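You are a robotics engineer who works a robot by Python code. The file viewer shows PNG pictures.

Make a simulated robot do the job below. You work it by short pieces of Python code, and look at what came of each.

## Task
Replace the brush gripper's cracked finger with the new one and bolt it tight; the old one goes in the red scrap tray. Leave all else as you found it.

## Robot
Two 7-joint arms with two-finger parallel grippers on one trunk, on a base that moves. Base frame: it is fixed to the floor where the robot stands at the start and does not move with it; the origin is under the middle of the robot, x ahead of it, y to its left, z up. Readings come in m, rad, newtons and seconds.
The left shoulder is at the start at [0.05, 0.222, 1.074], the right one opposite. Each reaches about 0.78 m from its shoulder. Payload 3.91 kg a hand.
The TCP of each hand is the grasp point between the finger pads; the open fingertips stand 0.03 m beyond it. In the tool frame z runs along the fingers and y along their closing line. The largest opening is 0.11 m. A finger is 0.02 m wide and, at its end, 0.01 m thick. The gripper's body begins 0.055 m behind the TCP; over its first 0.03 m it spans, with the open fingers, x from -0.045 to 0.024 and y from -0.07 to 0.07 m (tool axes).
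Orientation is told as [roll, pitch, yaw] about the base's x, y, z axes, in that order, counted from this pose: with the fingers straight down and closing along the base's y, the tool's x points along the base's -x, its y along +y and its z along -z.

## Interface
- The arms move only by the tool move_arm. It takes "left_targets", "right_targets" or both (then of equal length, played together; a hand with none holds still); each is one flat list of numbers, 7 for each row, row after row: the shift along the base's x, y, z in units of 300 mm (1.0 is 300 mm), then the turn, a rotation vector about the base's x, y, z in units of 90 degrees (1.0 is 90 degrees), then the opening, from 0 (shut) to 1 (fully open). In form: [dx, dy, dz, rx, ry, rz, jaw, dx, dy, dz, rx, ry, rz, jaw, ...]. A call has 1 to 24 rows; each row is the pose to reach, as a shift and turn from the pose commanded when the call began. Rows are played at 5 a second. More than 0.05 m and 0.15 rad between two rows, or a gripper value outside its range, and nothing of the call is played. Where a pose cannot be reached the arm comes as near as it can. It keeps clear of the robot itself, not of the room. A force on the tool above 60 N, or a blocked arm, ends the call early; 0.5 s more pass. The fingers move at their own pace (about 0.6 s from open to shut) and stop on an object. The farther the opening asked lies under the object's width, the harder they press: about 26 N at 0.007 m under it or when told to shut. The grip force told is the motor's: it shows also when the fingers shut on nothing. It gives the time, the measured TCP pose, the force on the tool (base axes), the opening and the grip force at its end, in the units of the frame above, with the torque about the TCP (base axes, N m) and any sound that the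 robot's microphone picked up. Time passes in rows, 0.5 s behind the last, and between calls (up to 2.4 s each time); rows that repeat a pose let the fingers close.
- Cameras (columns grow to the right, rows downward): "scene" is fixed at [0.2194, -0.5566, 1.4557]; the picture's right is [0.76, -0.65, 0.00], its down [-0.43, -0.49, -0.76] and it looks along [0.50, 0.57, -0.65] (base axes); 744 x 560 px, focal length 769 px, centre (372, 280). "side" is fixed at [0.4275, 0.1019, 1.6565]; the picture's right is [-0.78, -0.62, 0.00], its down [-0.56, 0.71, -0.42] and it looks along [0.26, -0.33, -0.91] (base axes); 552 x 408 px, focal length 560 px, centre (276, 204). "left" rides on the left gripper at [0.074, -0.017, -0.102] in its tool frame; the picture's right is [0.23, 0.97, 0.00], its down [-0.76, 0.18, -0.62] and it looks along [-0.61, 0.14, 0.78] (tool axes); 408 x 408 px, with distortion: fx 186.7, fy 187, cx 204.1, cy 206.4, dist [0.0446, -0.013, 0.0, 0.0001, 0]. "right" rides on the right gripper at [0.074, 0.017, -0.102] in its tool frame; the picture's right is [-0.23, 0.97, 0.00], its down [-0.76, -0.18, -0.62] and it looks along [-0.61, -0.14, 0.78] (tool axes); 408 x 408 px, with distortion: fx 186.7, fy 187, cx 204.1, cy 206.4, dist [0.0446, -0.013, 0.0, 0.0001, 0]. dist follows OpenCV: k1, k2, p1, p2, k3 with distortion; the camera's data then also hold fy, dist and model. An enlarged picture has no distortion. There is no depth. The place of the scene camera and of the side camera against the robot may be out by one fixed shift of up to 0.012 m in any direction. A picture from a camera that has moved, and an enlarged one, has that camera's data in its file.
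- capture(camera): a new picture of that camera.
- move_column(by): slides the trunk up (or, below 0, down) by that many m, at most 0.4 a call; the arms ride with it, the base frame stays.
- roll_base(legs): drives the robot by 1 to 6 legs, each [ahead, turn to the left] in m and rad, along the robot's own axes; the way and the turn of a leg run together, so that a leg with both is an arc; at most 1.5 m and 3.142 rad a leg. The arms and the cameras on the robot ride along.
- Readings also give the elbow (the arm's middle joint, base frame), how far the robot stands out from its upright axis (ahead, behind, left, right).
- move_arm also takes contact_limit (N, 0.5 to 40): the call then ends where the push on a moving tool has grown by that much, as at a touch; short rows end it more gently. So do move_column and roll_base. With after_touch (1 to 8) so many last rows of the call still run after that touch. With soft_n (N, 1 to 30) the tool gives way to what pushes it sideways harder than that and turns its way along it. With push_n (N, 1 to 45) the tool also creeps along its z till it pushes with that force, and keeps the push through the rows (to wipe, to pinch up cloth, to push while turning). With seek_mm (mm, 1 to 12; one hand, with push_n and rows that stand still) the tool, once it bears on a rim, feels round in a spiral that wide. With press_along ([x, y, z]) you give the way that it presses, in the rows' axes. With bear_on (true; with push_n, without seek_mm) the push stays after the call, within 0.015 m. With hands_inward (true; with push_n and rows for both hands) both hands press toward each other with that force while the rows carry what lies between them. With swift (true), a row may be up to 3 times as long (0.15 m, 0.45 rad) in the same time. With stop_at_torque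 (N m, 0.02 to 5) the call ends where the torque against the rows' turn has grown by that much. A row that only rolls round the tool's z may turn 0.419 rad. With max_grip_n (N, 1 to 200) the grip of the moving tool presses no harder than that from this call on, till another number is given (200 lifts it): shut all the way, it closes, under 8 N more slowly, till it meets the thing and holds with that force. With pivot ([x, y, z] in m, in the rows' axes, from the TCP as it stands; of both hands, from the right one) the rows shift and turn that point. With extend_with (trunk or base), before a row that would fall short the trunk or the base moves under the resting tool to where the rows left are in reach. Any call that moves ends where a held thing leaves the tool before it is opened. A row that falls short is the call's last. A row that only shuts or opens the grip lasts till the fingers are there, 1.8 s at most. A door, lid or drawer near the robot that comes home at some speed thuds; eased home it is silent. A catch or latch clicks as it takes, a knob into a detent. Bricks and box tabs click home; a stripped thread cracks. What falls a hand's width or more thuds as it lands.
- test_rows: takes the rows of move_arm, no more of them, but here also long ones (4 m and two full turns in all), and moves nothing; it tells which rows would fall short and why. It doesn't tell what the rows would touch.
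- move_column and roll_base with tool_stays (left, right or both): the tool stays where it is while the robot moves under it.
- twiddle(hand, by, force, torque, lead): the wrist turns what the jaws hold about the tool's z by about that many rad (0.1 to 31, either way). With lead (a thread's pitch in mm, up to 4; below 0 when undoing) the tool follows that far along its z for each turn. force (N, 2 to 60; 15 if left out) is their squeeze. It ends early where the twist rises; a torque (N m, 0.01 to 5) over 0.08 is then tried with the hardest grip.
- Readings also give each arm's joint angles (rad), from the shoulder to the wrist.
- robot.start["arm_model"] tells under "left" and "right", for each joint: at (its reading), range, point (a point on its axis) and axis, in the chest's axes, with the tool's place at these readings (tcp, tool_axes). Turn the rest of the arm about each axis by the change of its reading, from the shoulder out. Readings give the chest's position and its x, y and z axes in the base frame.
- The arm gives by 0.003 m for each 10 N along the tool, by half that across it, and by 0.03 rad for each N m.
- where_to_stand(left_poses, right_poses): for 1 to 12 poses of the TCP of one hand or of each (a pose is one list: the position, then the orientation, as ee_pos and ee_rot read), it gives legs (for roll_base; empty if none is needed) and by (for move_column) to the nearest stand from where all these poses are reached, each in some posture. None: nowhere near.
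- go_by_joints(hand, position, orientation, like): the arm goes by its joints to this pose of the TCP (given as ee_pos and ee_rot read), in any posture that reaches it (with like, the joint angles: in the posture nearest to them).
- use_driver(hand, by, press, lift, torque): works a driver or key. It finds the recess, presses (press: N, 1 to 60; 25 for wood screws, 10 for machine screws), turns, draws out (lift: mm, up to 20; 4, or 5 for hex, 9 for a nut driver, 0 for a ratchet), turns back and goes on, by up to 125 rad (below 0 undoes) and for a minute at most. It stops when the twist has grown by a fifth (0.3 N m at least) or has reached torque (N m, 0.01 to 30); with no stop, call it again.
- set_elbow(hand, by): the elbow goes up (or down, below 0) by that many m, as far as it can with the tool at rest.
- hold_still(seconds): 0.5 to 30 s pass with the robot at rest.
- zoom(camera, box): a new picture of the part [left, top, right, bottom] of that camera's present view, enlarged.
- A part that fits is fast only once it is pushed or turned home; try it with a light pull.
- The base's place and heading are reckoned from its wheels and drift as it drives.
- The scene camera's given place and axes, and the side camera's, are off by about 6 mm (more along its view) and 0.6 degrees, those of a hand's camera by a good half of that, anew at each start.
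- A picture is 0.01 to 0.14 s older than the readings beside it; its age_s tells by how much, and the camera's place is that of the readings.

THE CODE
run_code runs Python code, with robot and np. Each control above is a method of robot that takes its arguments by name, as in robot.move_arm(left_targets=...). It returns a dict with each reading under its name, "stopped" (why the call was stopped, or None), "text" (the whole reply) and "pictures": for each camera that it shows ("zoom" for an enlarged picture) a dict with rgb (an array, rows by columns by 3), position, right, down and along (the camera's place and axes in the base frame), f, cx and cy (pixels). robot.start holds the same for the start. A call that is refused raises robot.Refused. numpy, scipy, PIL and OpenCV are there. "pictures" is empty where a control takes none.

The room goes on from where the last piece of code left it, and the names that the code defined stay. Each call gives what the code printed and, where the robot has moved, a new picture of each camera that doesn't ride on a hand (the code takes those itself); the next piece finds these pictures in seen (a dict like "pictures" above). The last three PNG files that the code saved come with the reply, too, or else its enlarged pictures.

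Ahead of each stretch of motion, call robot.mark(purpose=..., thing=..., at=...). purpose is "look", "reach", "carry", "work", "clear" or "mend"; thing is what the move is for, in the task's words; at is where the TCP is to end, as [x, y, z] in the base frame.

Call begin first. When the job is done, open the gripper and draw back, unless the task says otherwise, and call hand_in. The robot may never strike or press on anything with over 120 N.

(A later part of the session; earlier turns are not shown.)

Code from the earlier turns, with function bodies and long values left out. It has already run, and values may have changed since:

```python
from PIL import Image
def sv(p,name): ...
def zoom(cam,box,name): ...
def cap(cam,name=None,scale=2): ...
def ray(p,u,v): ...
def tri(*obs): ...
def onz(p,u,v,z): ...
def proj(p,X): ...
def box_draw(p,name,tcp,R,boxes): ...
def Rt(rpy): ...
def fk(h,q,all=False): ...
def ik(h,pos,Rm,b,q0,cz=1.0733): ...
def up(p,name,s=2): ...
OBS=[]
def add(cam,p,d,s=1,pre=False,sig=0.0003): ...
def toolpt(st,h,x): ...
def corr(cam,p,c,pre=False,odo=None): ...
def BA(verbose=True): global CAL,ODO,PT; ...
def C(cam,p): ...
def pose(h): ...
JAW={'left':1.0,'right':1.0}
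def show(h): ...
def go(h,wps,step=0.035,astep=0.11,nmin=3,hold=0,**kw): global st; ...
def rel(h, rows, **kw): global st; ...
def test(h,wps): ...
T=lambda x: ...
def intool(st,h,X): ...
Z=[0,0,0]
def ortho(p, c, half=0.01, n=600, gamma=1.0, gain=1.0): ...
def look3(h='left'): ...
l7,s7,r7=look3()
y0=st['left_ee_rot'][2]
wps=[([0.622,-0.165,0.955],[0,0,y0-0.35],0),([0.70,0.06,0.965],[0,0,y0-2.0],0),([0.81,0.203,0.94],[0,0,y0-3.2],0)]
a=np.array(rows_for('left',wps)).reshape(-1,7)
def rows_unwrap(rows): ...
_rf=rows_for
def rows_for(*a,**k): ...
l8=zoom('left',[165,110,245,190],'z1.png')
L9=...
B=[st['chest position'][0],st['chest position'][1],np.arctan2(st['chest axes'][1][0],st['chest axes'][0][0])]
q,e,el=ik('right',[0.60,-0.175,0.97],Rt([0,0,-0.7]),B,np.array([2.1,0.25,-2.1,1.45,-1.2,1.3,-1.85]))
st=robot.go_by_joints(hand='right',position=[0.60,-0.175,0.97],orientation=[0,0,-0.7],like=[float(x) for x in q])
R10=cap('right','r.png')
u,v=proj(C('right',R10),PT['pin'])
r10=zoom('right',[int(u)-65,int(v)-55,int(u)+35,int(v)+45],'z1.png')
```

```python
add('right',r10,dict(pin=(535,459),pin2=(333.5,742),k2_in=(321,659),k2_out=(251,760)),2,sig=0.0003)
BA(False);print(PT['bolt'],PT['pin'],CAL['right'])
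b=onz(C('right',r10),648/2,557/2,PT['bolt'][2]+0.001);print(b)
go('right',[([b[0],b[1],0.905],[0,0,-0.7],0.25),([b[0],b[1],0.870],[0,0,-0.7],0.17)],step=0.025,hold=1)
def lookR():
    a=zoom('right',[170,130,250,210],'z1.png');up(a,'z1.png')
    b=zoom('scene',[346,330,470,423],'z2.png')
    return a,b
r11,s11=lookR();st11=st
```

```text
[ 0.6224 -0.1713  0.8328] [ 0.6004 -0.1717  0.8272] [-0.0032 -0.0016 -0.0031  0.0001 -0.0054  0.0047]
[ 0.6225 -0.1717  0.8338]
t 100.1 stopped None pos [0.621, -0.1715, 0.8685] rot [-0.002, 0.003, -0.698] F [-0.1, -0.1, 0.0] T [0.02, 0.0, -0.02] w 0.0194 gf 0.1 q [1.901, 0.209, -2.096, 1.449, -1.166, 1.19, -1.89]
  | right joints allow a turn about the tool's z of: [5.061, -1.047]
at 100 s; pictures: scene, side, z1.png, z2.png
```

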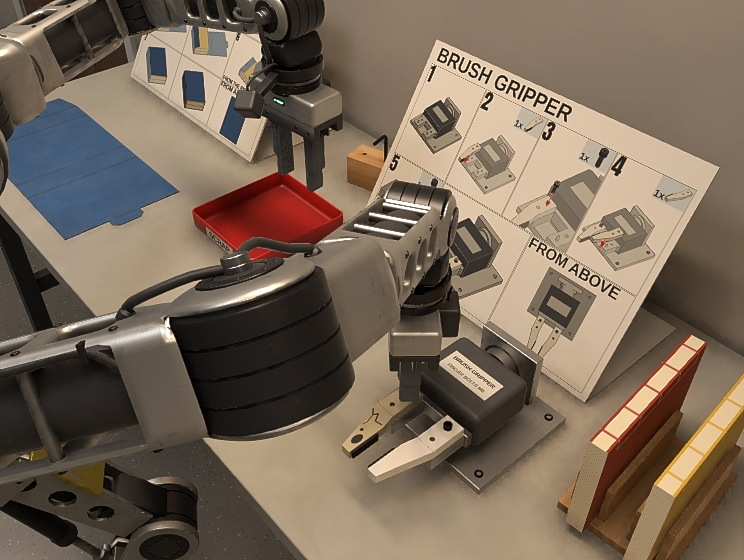

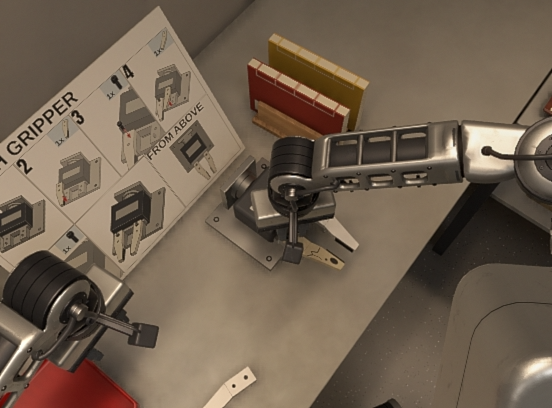

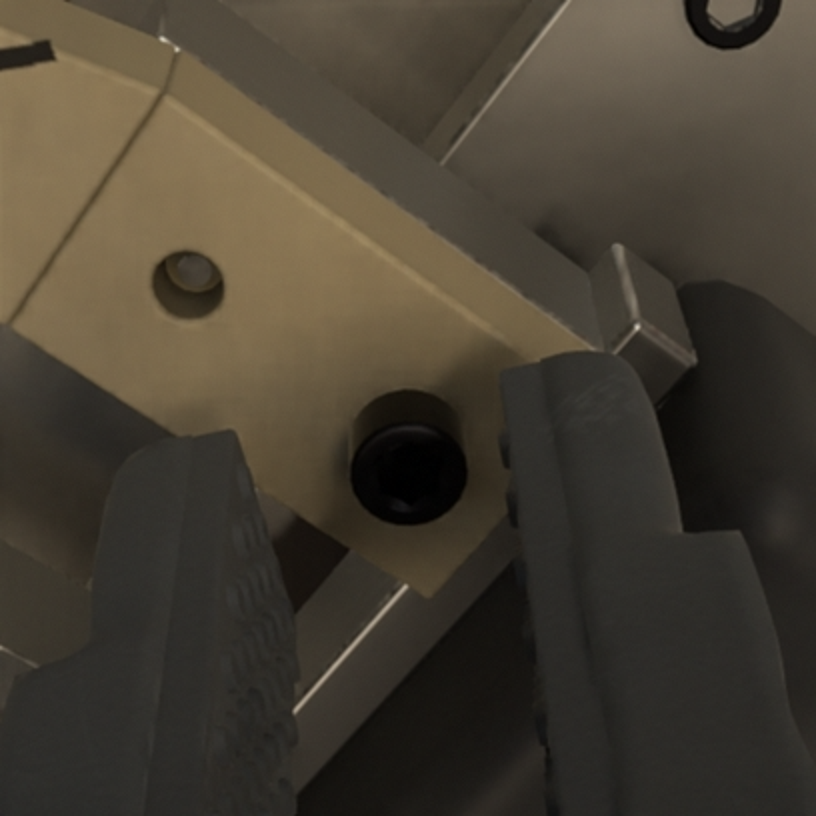

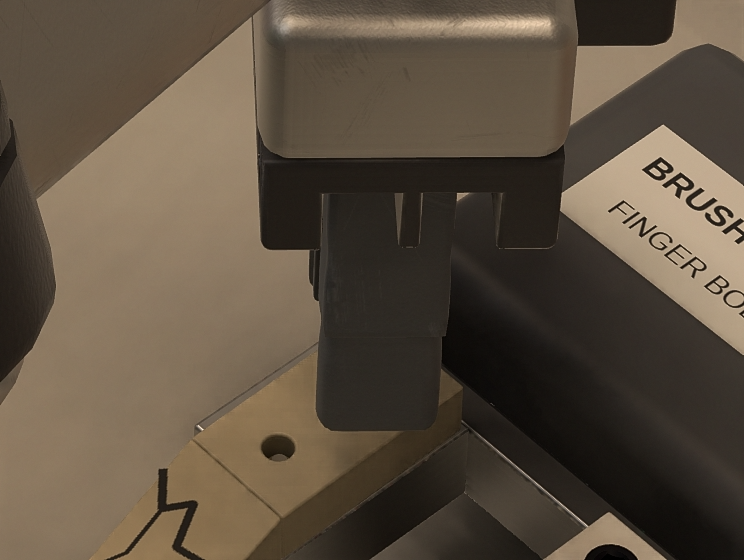

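```python
w=0.0194/2+0.0007;T=lambda x:toolpt(st11,'right',x)
add('right',r11,{T((0.01,-w,0.03)):(235,430),T((0.01,w,0.03)):(499,370),T((-0.01,-w,0.03)):(294,610)},2,sig=0.0003)
add('right',r11,dict(pin=(188.5,285),boltL=(409,474)),2,sig=0.0002)
add('right',r10,dict(boltL=(648,557)),2,sig=0.0003)
add('scene',s7,dict(boltL=(371.5,358.5)),sig=0.0003)
add('left',l7,dict(boltL=(391,372)),2,sig=0.0003)
BA(False);print(PT['bolt'],PT['boltL'],PT['pin'],CAL['right'])
cr=C('right',r11);cs=C('scene',s11)
print('bolt in tool',intool(st,'right',PT['boltL']),intool(st,'right',onz(cr,409/2,474/2,PT['boltL'][2])))
zt_=st['right_ee_pos'][2]-0.03
for uv in [(235,430),(499,370),(294,610)]: print(intool(st,'right',onz(cr,uv[0]/2,uv[1]/2,zt_)))
for x in (0.01,0,-0.01): print(proj(cs,T((x,-w-0.0085,0.03))),proj(cs,T((x,-w,0.03))))
print(proj(cs,PT['boltL']))
# scale check: pin to finger corners
P=[onz(cr,u/2,v/2,PT['pin'][2]) for u,v in [(164,92),(9,325),(429,599),(188.5,285)]]
print(np.linalg.norm(P[0]-P[1]),np.linalg.norm(P[1]-P[2]),P)
```

```text
[ 0.6223 -0.1713  0.8321] [ 0.6227 -0.1715  0.8333] [ 0.6003 -0.1716  0.8262] [-0.0016 -0.0001 -0.0038  0.0054 -0.0109  0.0036]
bolt in tool [-0.0014  0.0012  0.0352] [-0.0012  0.0013  0.0352]
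[ 0.0088 -0.0108  0.03  ]
[0.009  0.0106 0.03  ]
[-0.0088 -0.0106  0.03  ]
[314.3393 428.0931] [312.4156 390.7356]
[371.5566 427.4468] [369.1809 390.099 ]
[428.7596 426.8007] [425.9322 389.4626]
[373.2277 359.3254]
0.02399602015978925 0.04482916525132091 [array([ 0.5896, -0.1591,  0.8262]), array([ 0.5896, -0.1831,  0.8262]), array([ 0.6345, -0.1836,  0.8262]), array([ 0.5998, -0.1712,  0.8262])]
at 100 s; pictures: none, as the robot has not moved
```

```python
OBS[:]=[o for o in OBS if not(o[1] is r11 and o[4]==147)]
BA(False)
d=np.array([0.00085,0.001,0])
rel('right',[(d+[0,0,-0.004],Z,0.17),(d+[0,0,-0.008],Z,0.17),(d+[0,0,-0.0095],Z,0.17)])
r12,s12=lookR();st12=st
cr=C('right',r12);print(PT['boltL'],2*proj(cr,PT['boltL']),intool(st,'right',PT['boltL']))
```

```text
t 101.0 stopped None pos [0.6222, -0.1707, 0.8591] rot [-0.004, 0.005, -0.698] F [0.9, -0.1, 1.0] T [0.01, 0.01, -0.02] w 0.0194 gf 0.0 q [1.883, 0.202, -2.103, 1.445, -1.176, 1.176, -1.883]
  | right joints allow a turn about the tool's z of: [5.061, -1.047]
[ 0.6227 -0.1715  0.8329] [381.6444 552.482 ] [-0.001  -0.0002  0.0262]
at 101 s; pictures: scene, side, z1.png, z2.png
```

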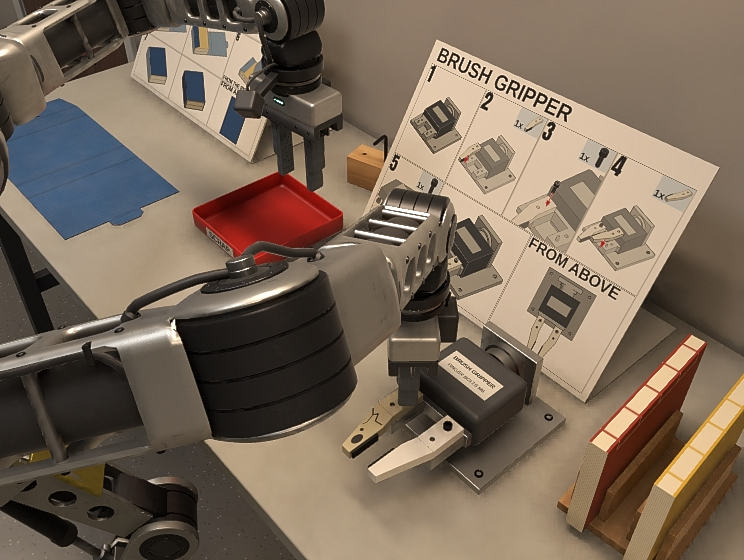

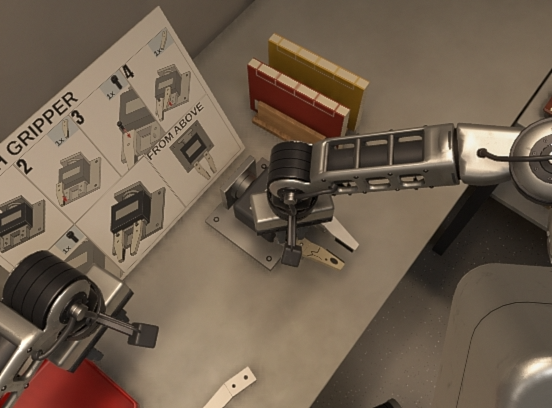

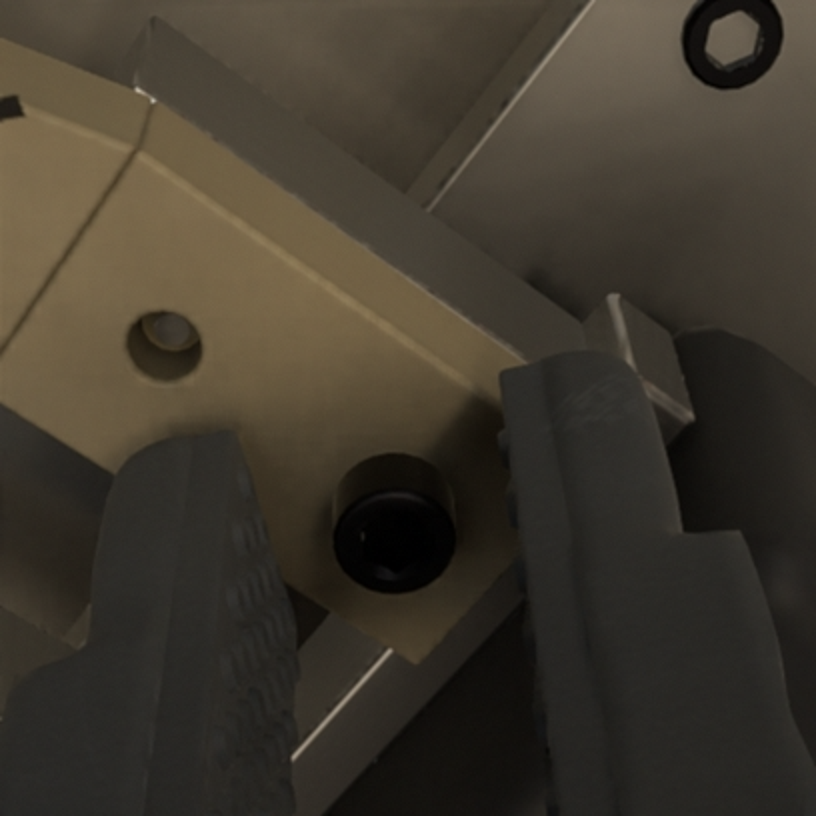

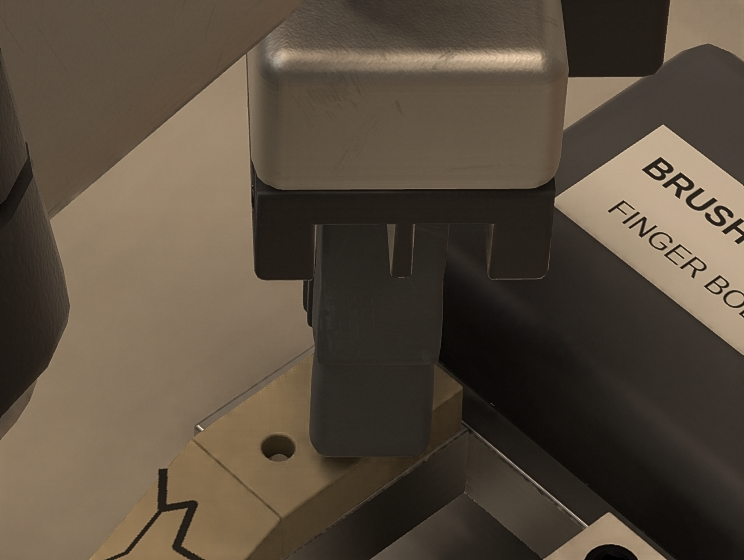

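```python
robot.mark(purpose='work',thing='finger bolt',at=[0.6222,-0.1707,0.866])
st=robot.twiddle(hand='right',by=-31,force=15,lead=-1);show('right')
r13,s13=lookR();st13=st
```

```text
t 146.2 stopped it has come off its thread and is still held pos [0.6223, -0.1704, 0.8691] rot [0.005, -0.013, 0.025] F [0.4, -0.3, -0.5] T [0.0, -0.02, 0.0] w 0.0088 gf 17.4 q [1.539, 0.314, -1.58, 1.461, -1.6, 1.538, -2.538]
  | fingers rolled: -22.689
  | strokes: 8
  | stopped: it has come off its thread and is still held
at 146 s; pictures: scene, side, z1.png, z2.png
```

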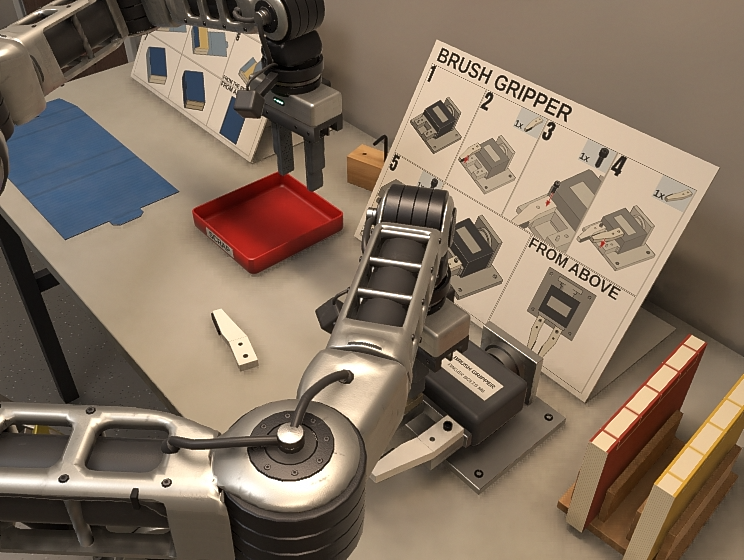

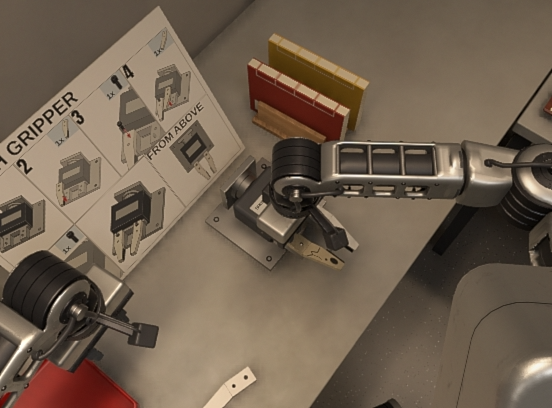

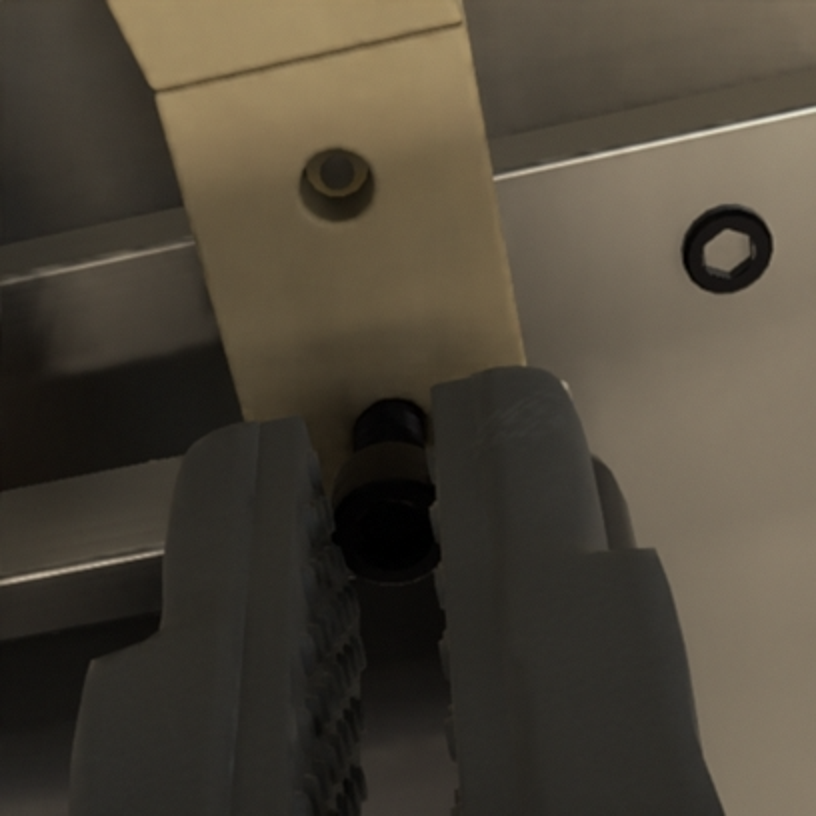

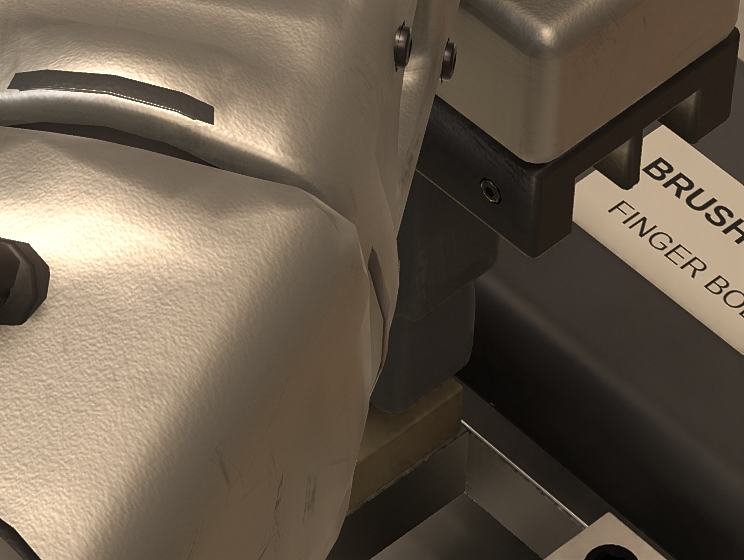

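```python
sn=zoom('scene',[172,292,296,385],'z3.png')
robot.mark(purpose='carry',thing='finger bolt',at=[0.39,-0.28,1.0])
rel('right',[([0,0,z],Z,0.0) for z in (0.003,0.007,0.010)])
r14=zoom('right',[170,130,250,210],'z1.png');up(r14,'z1.png');st14=st
im=Image.fromarray((np.clip(2.0*(r14['rgb']/255.)**0.7,0,1)*255).astype('u1')).crop((130,130,280,310)).resize((750,900),Image.BICUBIC);im.save('z2.png')
```

```text
t 147.0 stopped None pos [0.622, -0.17, 0.8801] rot [0.005, -0.011, 0.025] F [0.5, 0.7, 0.0] T [0.04, -0.01, 0.0] w 0.0088 gf 17.0 q [1.557, 0.312, -1.567, 1.461, -1.587, 1.557, -2.536]
  | right joints allow a turn about the tool's z of: [5.585, -0.349]
at 147 s; pictures: scene, side, z3.png, z1.png, z2.png
```

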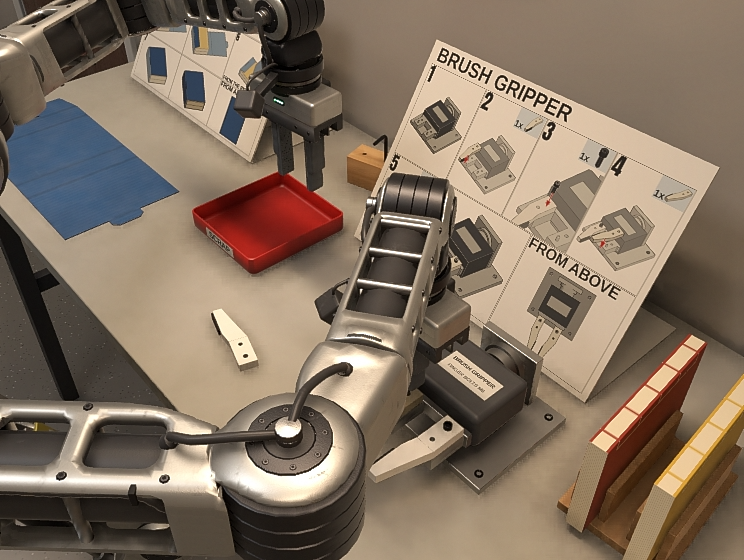

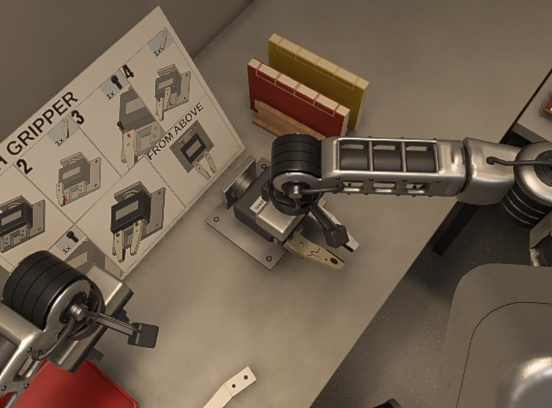

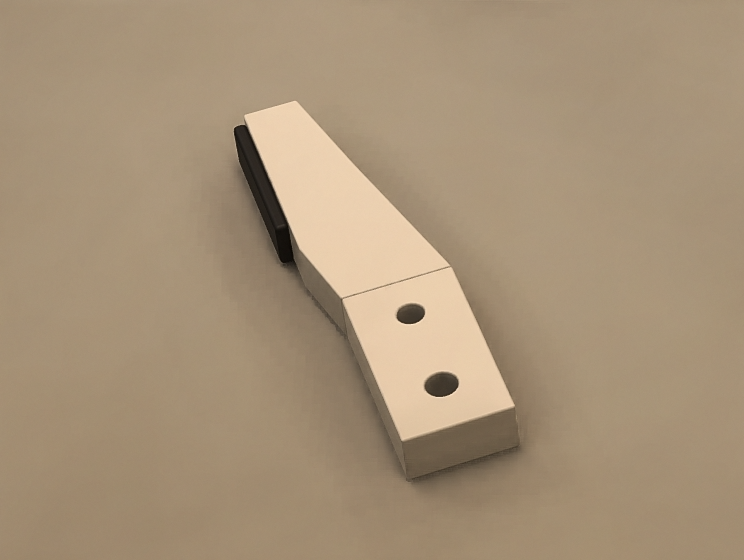

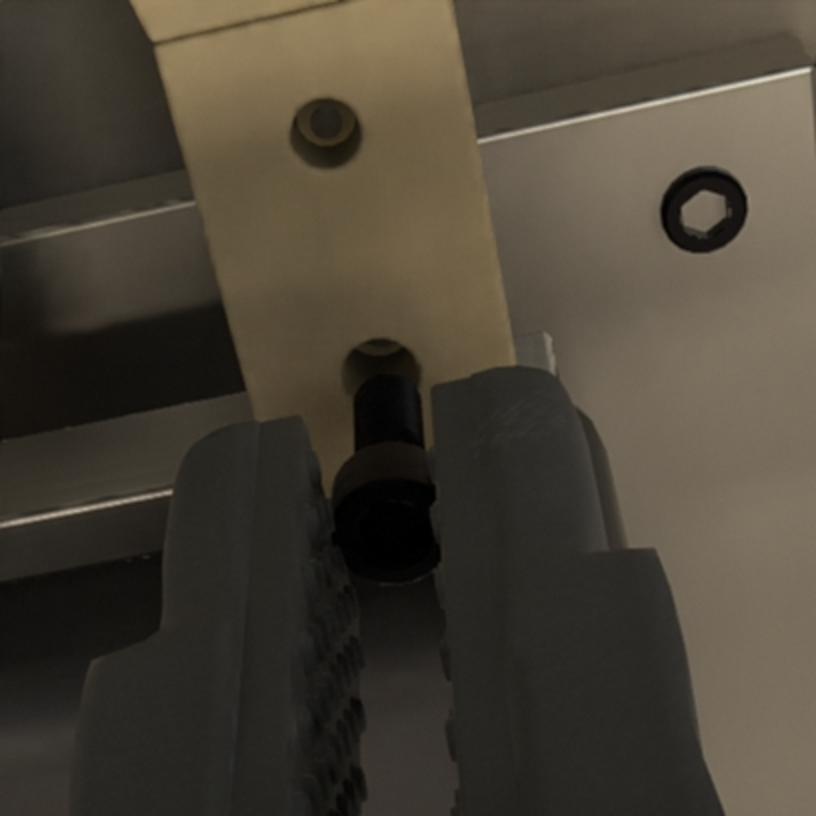

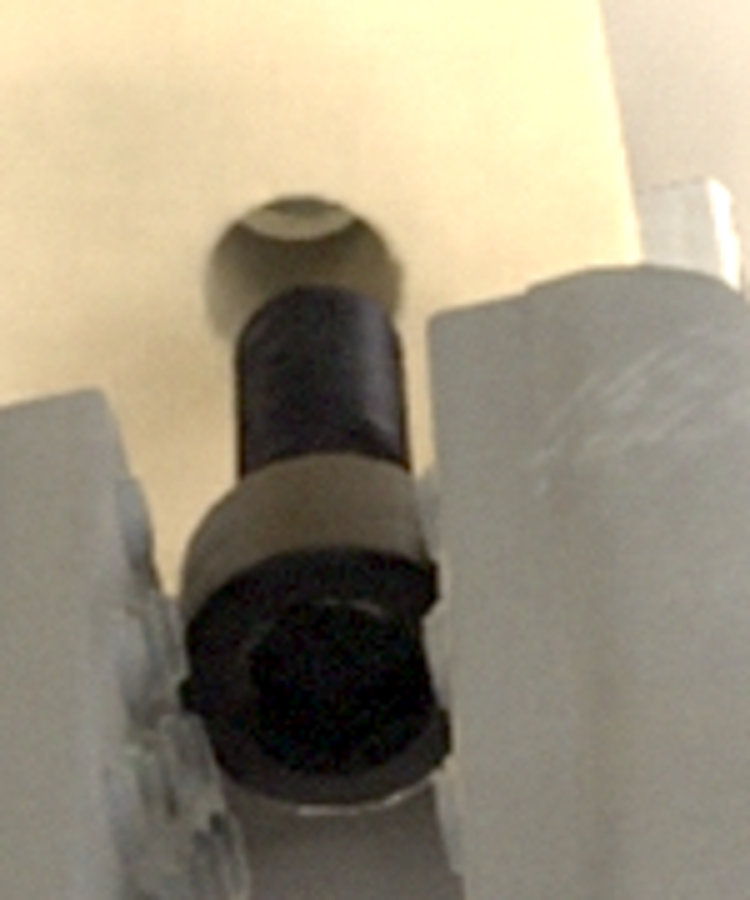

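```python
add('scene',sn,dict(npin=(410.5,313),nbolt=(441.5,384),nk_out=(452,266),nk_in=(342,298),nb_out=(515,405),nb_in=(403,441),ntip_in=(244,115),ntip_out=(296,100)))
BA(False)
for k in ('pin','bolt','npin','nbolt','nk_out','nk_in','nb_out','nb_in'):print(k,PT[k])
def go2(wl,wr,nmin=3,hold=0,**kw):
    global st
    n=max(nmin,len(rows_for('left',wl))//7,len(rows_for('right',wr))//7)
    st=robot.move_arm(left_targets=rows_for('left',wl,nmin=n,hold=hold),right_targets=rows_for('right',wr,nmin=n,hold=hold),**kw)
    JAW['left']=wl[-1][2];JAW['right']=wr[-1][2];show('left');show('right')
robot.mark(purpose='reach',thing='cracked finger',at=[0.603,-0.171,0.847])
go2([([0.65,-0.03,0.945],[0,0,0.05],0.38),([0.606,-0.160,0.905],[0,0,0],0.38),([0.603,-0.1712,0.868],[0,0,0],0.38)],
    [([0.60,-0.178,0.925],[0,0,0.0],0.0),([0.39,-0.28,1.0],[0,0,-0.4],0.0)],nmin=14)
def lookL():
    a=zoom('left',[130,100,260,230],'z1.png');up(a,'z1.png')
    b=zoom('scene',[330,352,454,445],'z2.png')
    p=cap('right');u,v=proj(C('right',p),PT['pin']);u=int(np.clip(u,35,373));v=int(np.clip(v,35,373))
    c=zoom('right',[u-35,v-35,u+35,v+35],'z3.png');up(c,'z3.png')
    return a,b,c
l15,s15,r15=lookL();st15=st
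```

```text
pin [ 0.6003 -0.1716  0.826 ]
bolt [ 0.6223 -0.1713  0.8318]
npin [0.5518 0.0568 0.7738]
nbolt [0.5455 0.0358 0.7736]
nk_out [0.5659 0.0629 0.7736]
nk_in [0.5434 0.0699 0.7738]
nb_out [0.5533 0.021  0.7737]
nb_in [0.5308 0.0279 0.7734]
t 150.3 stopped None pos [0.602, -0.1724, 0.867] rot [-0.001, 0.0, -0.004] F [0.0, 0.3, -1.0] T [0.0, 0.02, -0.01] w 0.0426 gf 0.1 q [1.515, 0.047, -1.55, 1.29, -1.63, 1.573, -1.384]
  | left joints allow a turn about the tool's z of: [1.571, -4.363]
  | right joints allow a turn about the tool's z of: [5.236, -0.873]
t 150.3 stopped None pos [0.3892, -0.2787, 0.9982] rot [0.003, -0.001, -0.395] F [-1.1, 1.0, -0.6] T [0.02, 0.03, 0.01] w 0.0088 gf 17.9 q [1.759, 1.148, -1.339, 2.197, -1.264, 1.845, -2.162]
  | left joints allow a turn about the tool's z of: [1.571, -4.363]
  | right joints allow a turn about the tool's z of: [5.236, -0.873]
at 150 s; pictures: scene, side, z1.png, z2.png, z3.png
```

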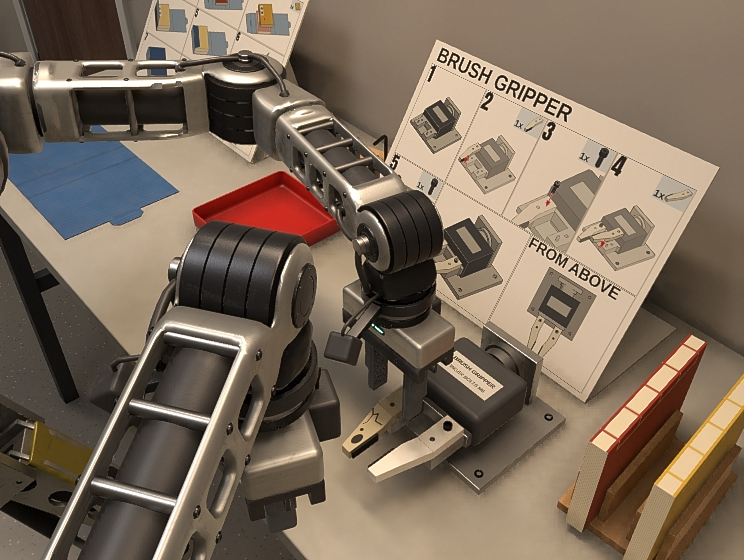

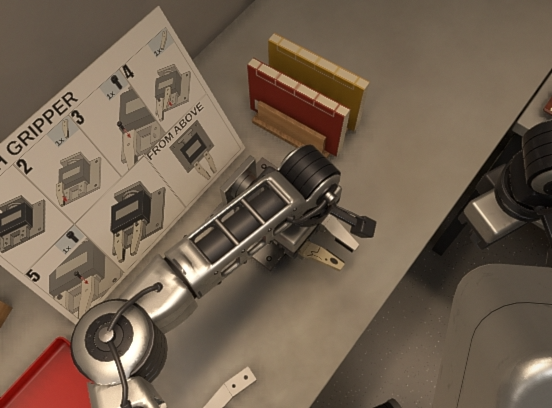

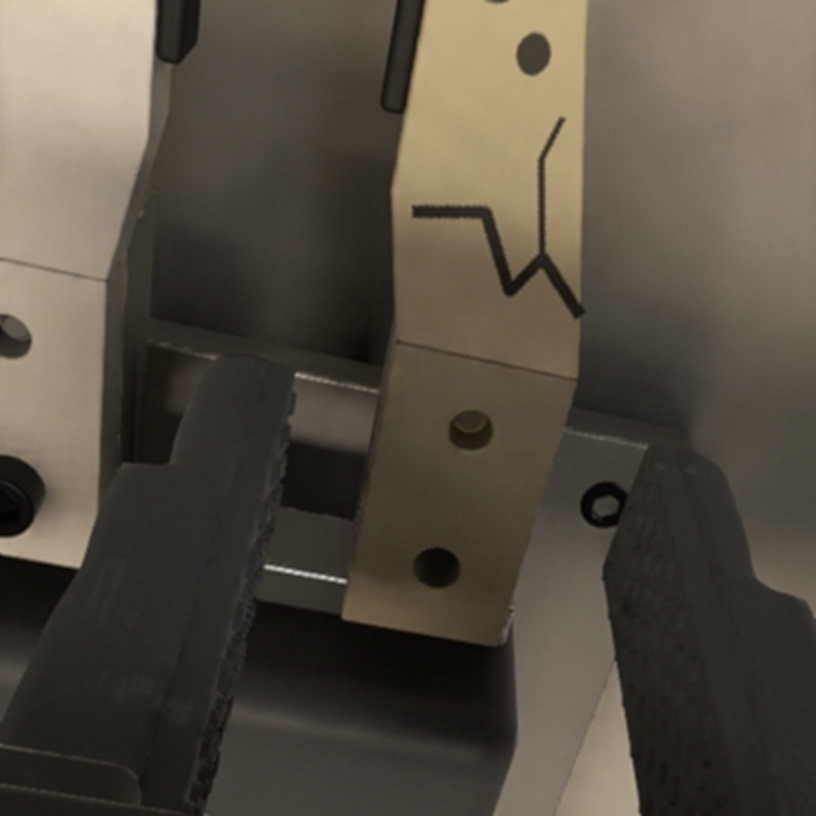

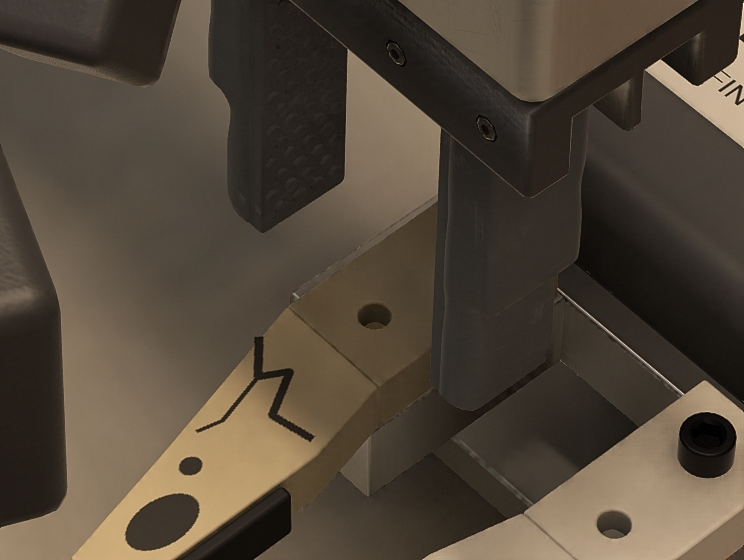

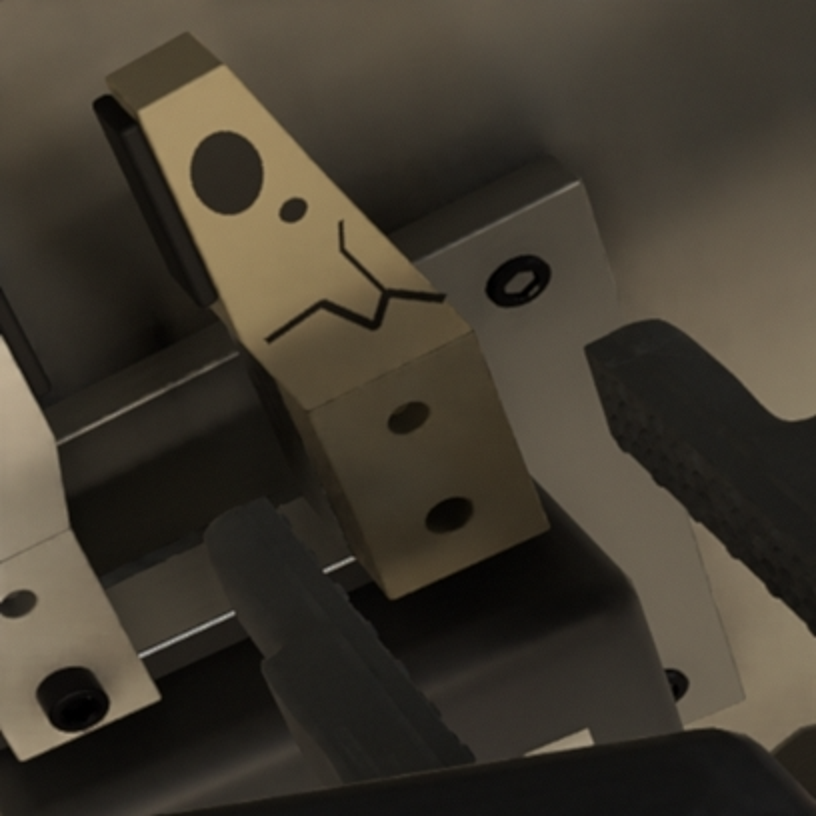

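```python
cl=C('left',l15);zf=PT['pin'][2]
for n,uv in dict(pin=(471,430),hole=(437,568),k_in=(397,341),k_out=(578,380),b_in=(341,619),b_out=(499,646)).items():
    X=onz(cl,uv[0]/2,uv[1]/2,zf);print(n,X,intool(st,'left',X))
for uv in [(297,369),(648,444),(602,571)]: print(intool(st,'left',onz(cl,uv[0]/2,uv[1]/2,st['left_ee_pos'][2]-0.03)))
print(tri((C('scene',s15),263,233),(C('right',r15),584/2,346/2)),toolpt(st,'left',(0.01,0.0213,0.03)))
print(tri((C('scene',s15),374.5,316),(C('right',r15),408.5/2,417/2)))
```

```text
pin [ 0.6021 -0.1713  0.826 ] [-0.0001  0.0011  0.041 ]
hole [ 0.6248 -0.1711  0.826 ] [-0.0228  0.0015  0.041 ]
k_in [ 0.5921 -0.1834  0.826 ] [ 0.0099 -0.011   0.041 ]
k_out [ 0.592  -0.1594  0.826 ] [0.0101 0.013  0.041 ]
b_in [ 0.637  -0.1832  0.826 ] [-0.0351 -0.0106  0.041 ]
b_out [ 0.6366 -0.1588  0.826 ] [-0.0346  0.0138  0.041 ]
[ 0.0084 -0.0224  0.03  ]
[0.0086 0.0216 0.03  ]
[-0.0109  0.0218  0.03  ]
(array([ 0.591 , -0.152 ,  0.8372]), array([0.0008, 0.0008])) (np.float64(0.5920851597304336), np.float64(-0.15109018091135365), np.float64(0.8369787150035487))
(array([ 0.5989, -0.1728,  0.8272]), array([0.0008, 0.0008]))
at 150 s; pictures: none, as the robot has not moved
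```

```python
d=np.array([0.0005,0.0014,0]);rv=[0,0,0.01]
rel('left',[(d+[0,0,-0.006],rv,0.36),(d+[0,0,-0.014],rv,0.33),(d+[0,0,-0.0195],rv,0.30),(d+[0,0,-0.0195],rv,0.30),(d+[0,0,-0.0195],rv,0.0)])
l16,s16,r16=lookL();st16=st
```

```text
t 151.6 stopped None pos [0.6017, -0.1712, 0.8478] rot [0.001, 0.001, 0.005] F [1.2, 0.3, 2.1] T [0.03, 0.04, 0.0] w 0.023 gf 26.1 q [1.484, 0.051, -1.571, 1.286, -1.651, 1.541, -1.382]
  | left joints allow a turn about the tool's z of: [1.571, -4.363]
at 152 s; pictures: scene, side, z1.png, z2.png, z3.png
```

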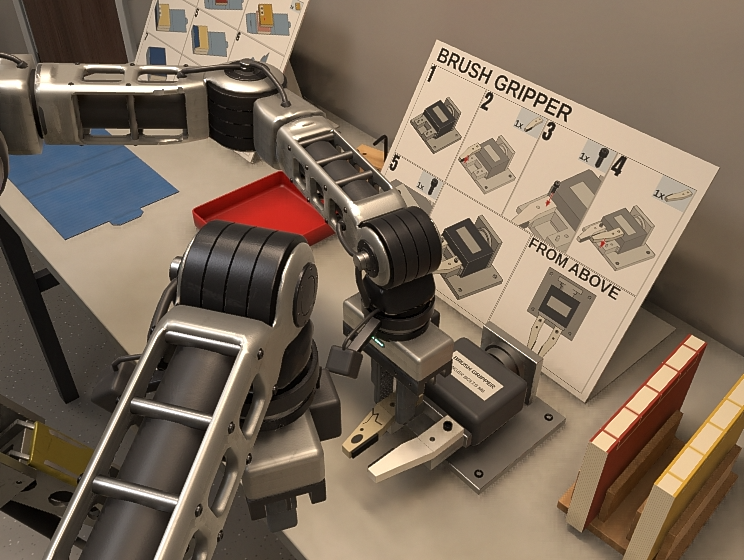

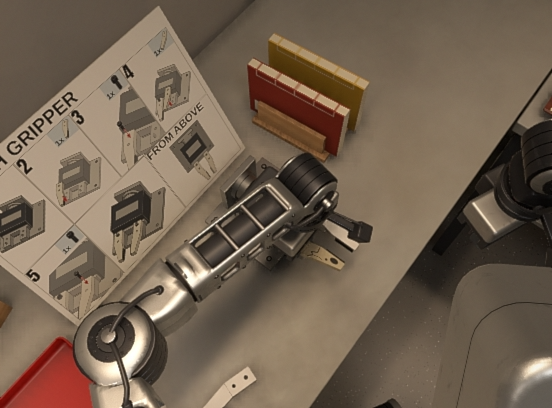

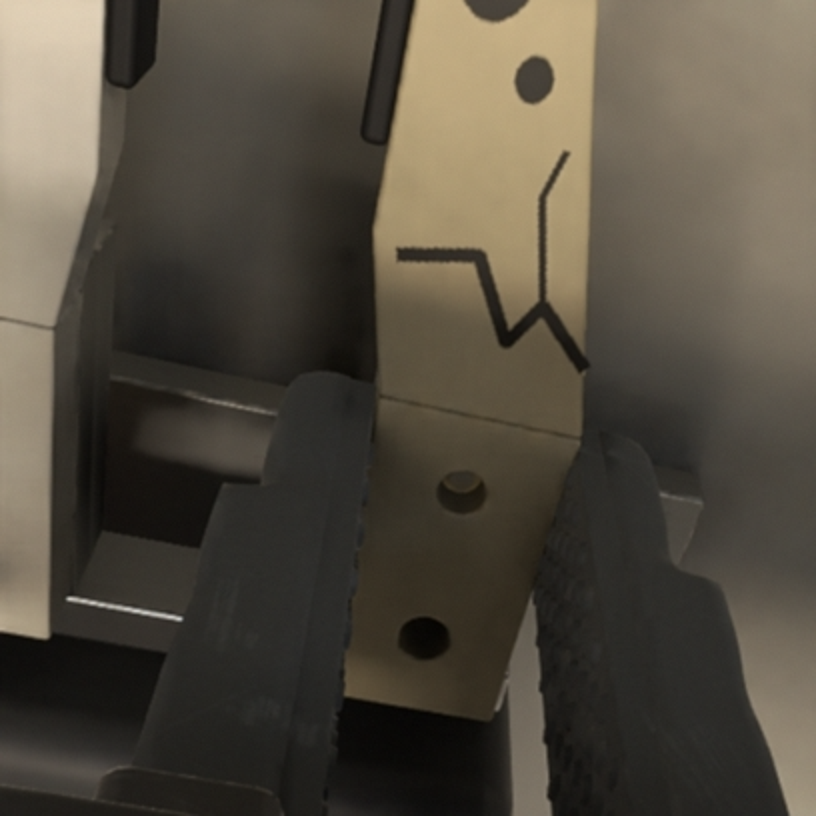

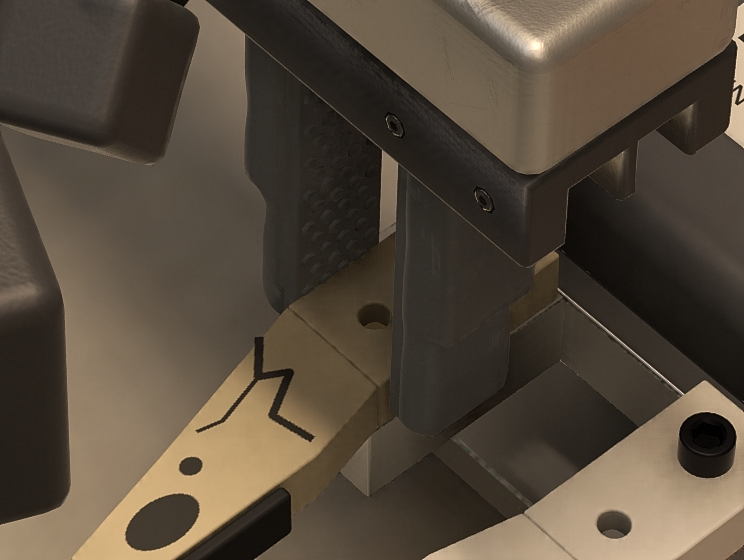

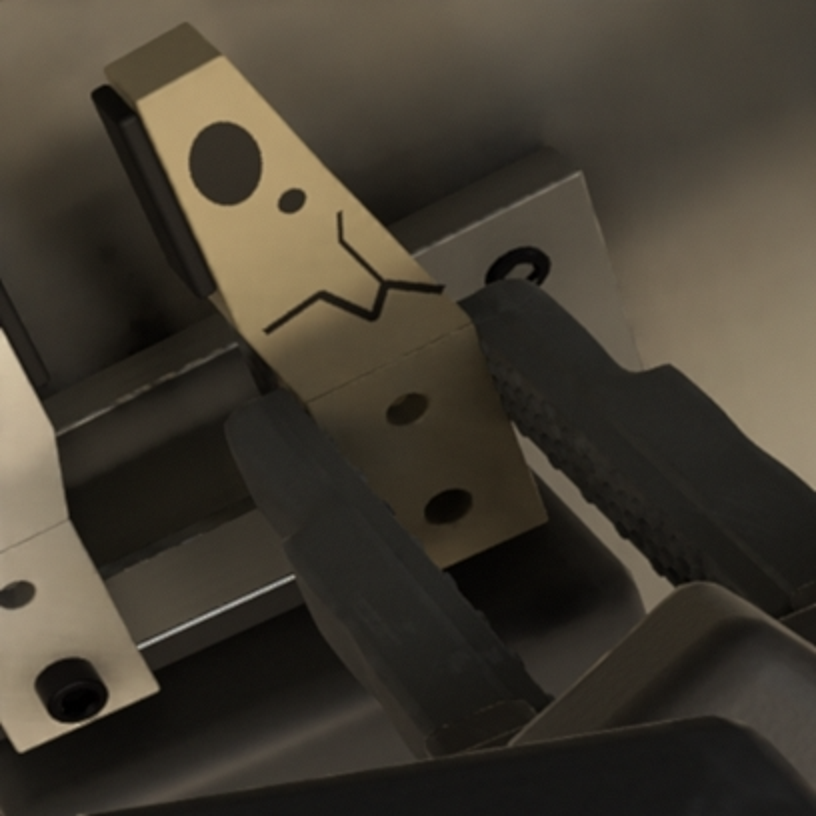

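```python
c9=C('left',L9)
print([onz(c9,u/2,v/2,0.787) for u,v in [(511,180),(721,267),(575,437),(420,392)]])
robot.mark(purpose='carry',thing='cracked finger',at=[0.735,0.24,0.797])
rel('left',[([0,0,z],Z,0.0) for z in (0.002,0.005,0.009,0.012)])
l17,s17,r17=lookL();st17=st
test('left',[([0.603,-0.16,0.90],[0,0,0],0),([0.68,0.08,0.90],[0,0,-0.35],0),([0.735,0.235,0.86],[0,0,-0.5],0),([0.735,0.24,0.797],[0,0,-0.5],0)])
```

```text
[array([0.6428, 0.1648, 0.787 ]), array([0.6428, 0.3258, 0.787 ]), array([0.8091, 0.3259, 0.787 ]), array([0.8074, 0.1671, 0.787 ])]
t 152.9 stopped None pos [0.6023, -0.1705, 0.8605] rot [0.001, 0.001, 0.006] F [-0.7, 0.3, -0.4] T [0.0, 0.01, -0.01] w 0.023 gf 25.9 q [1.504, 0.054, -1.557, 1.295, -1.637, 1.562, -1.379]
  | left joints allow a turn about the tool's z of: [1.571, -4.363]
every row is in reach
at 153 s; pictures: scene, side, z1.png, z2.png, z3.png
```

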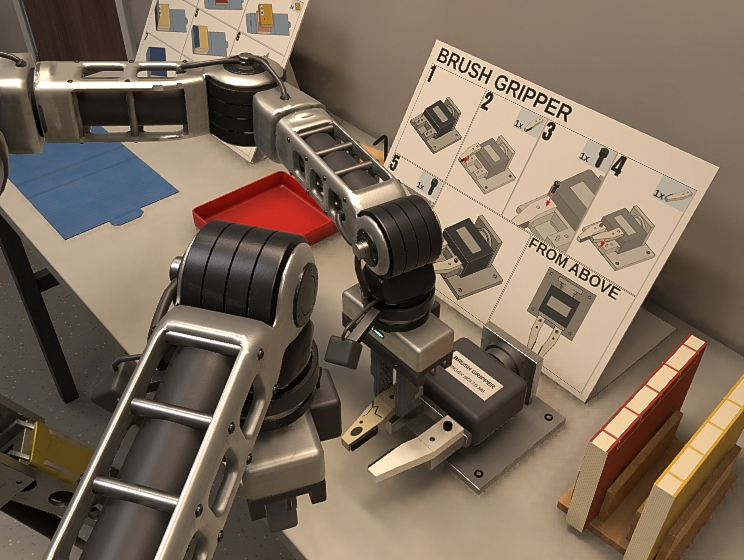

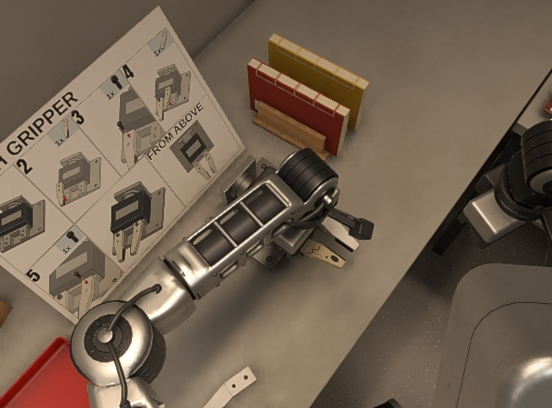

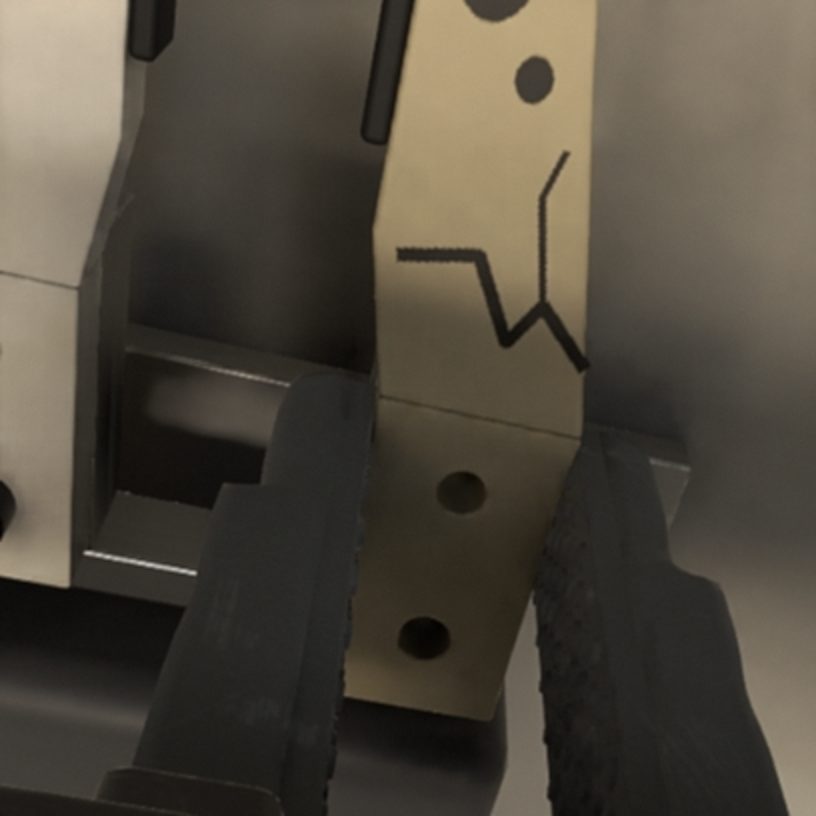

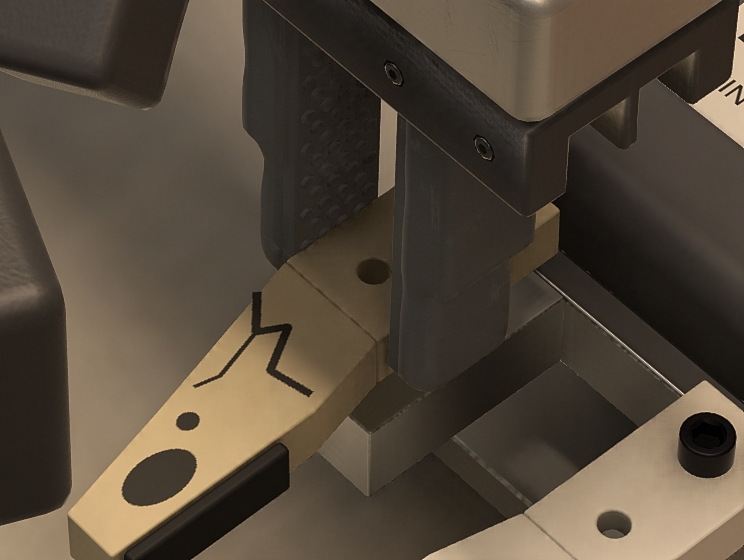

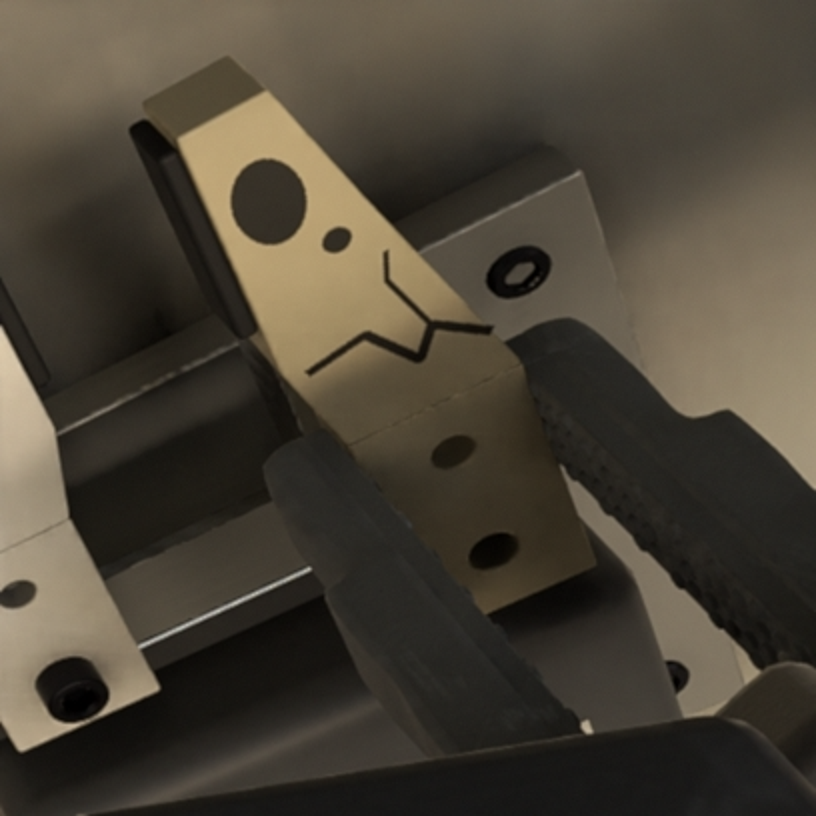

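```python
go('left',[([0.603,-0.155,0.89],[0,0,0],0),([0.68,0.08,0.89],[0,0,-0.35],0),([0.738,0.228,0.855],[0,0,-0.5],0),([0.74,0.238,0.808],[0,0,-0.5],0)])
rel('left',[([0,0,-z],Z,0.0) for z in (0.004,0.008,0.011,0.014,0.016)],contact_limit=3)
L18=cap('left','l.png')
s18=zoom('scene',[330,352,454,445],'z2.png');d18=zoom('side',[267,218,313,252],'z3.png')
v=(PT['nk_in']+PT['nk_out']-PT['nb_in']-PT['nb_out']);yawN=np.arctan2(v[1],v[0])-np.pi;print(yawN)
gN=PT['npin']
test('left',[([0.735,0.23,0.85],[0,0,-0.55],0.38),([0.57,0.07,0.85],[0,0,yawN+0.1],0.38),([gN[0],gN[1],0.795],[0,0,yawN],0.38)])
```

```text
t 156.6 stopped None pos [0.7412, 0.2398, 0.8084] rot [-0.002, 0.003, -0.502] F [0.6, -0.4, 0.1] T [-0.01, -0.02, -0.02] w 0.023 gf 25.8 q [1.304, 1.368, -1.527, 1.915, -1.693, 1.386, -2.569]
  | left joints allow a turn about the tool's z of: [0.349, -5.585]
t 158.0 stopped stopped in row 5 (left hand): the force on the tool changed by as much as was asked; the commanded pose now lies on the row's line, as far along as the tool got pos [0.7404, 0.2389, 0.7988] rot [-0.002, 0.004, -0.502] F [-1.3, -0.2, 1.0] T [0.06, 0.02, -0.01] w 0.023 gf 26.3 q [1.285, 1.358, -1.534, 1.904, -1.705, 1.365, -2.564]
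  | left joints allow a turn about the tool's z of: [0.349, -5.585]
  | stopped in row 5 (left hand): the force on the tool changed by as much as was asked; the commanded pose now lies on the row's line, as far along as the tool got
-1.861568783726379
every row is in reach
at 158 s; pictures: scene, side, l.png, z2.png, z3.png
```

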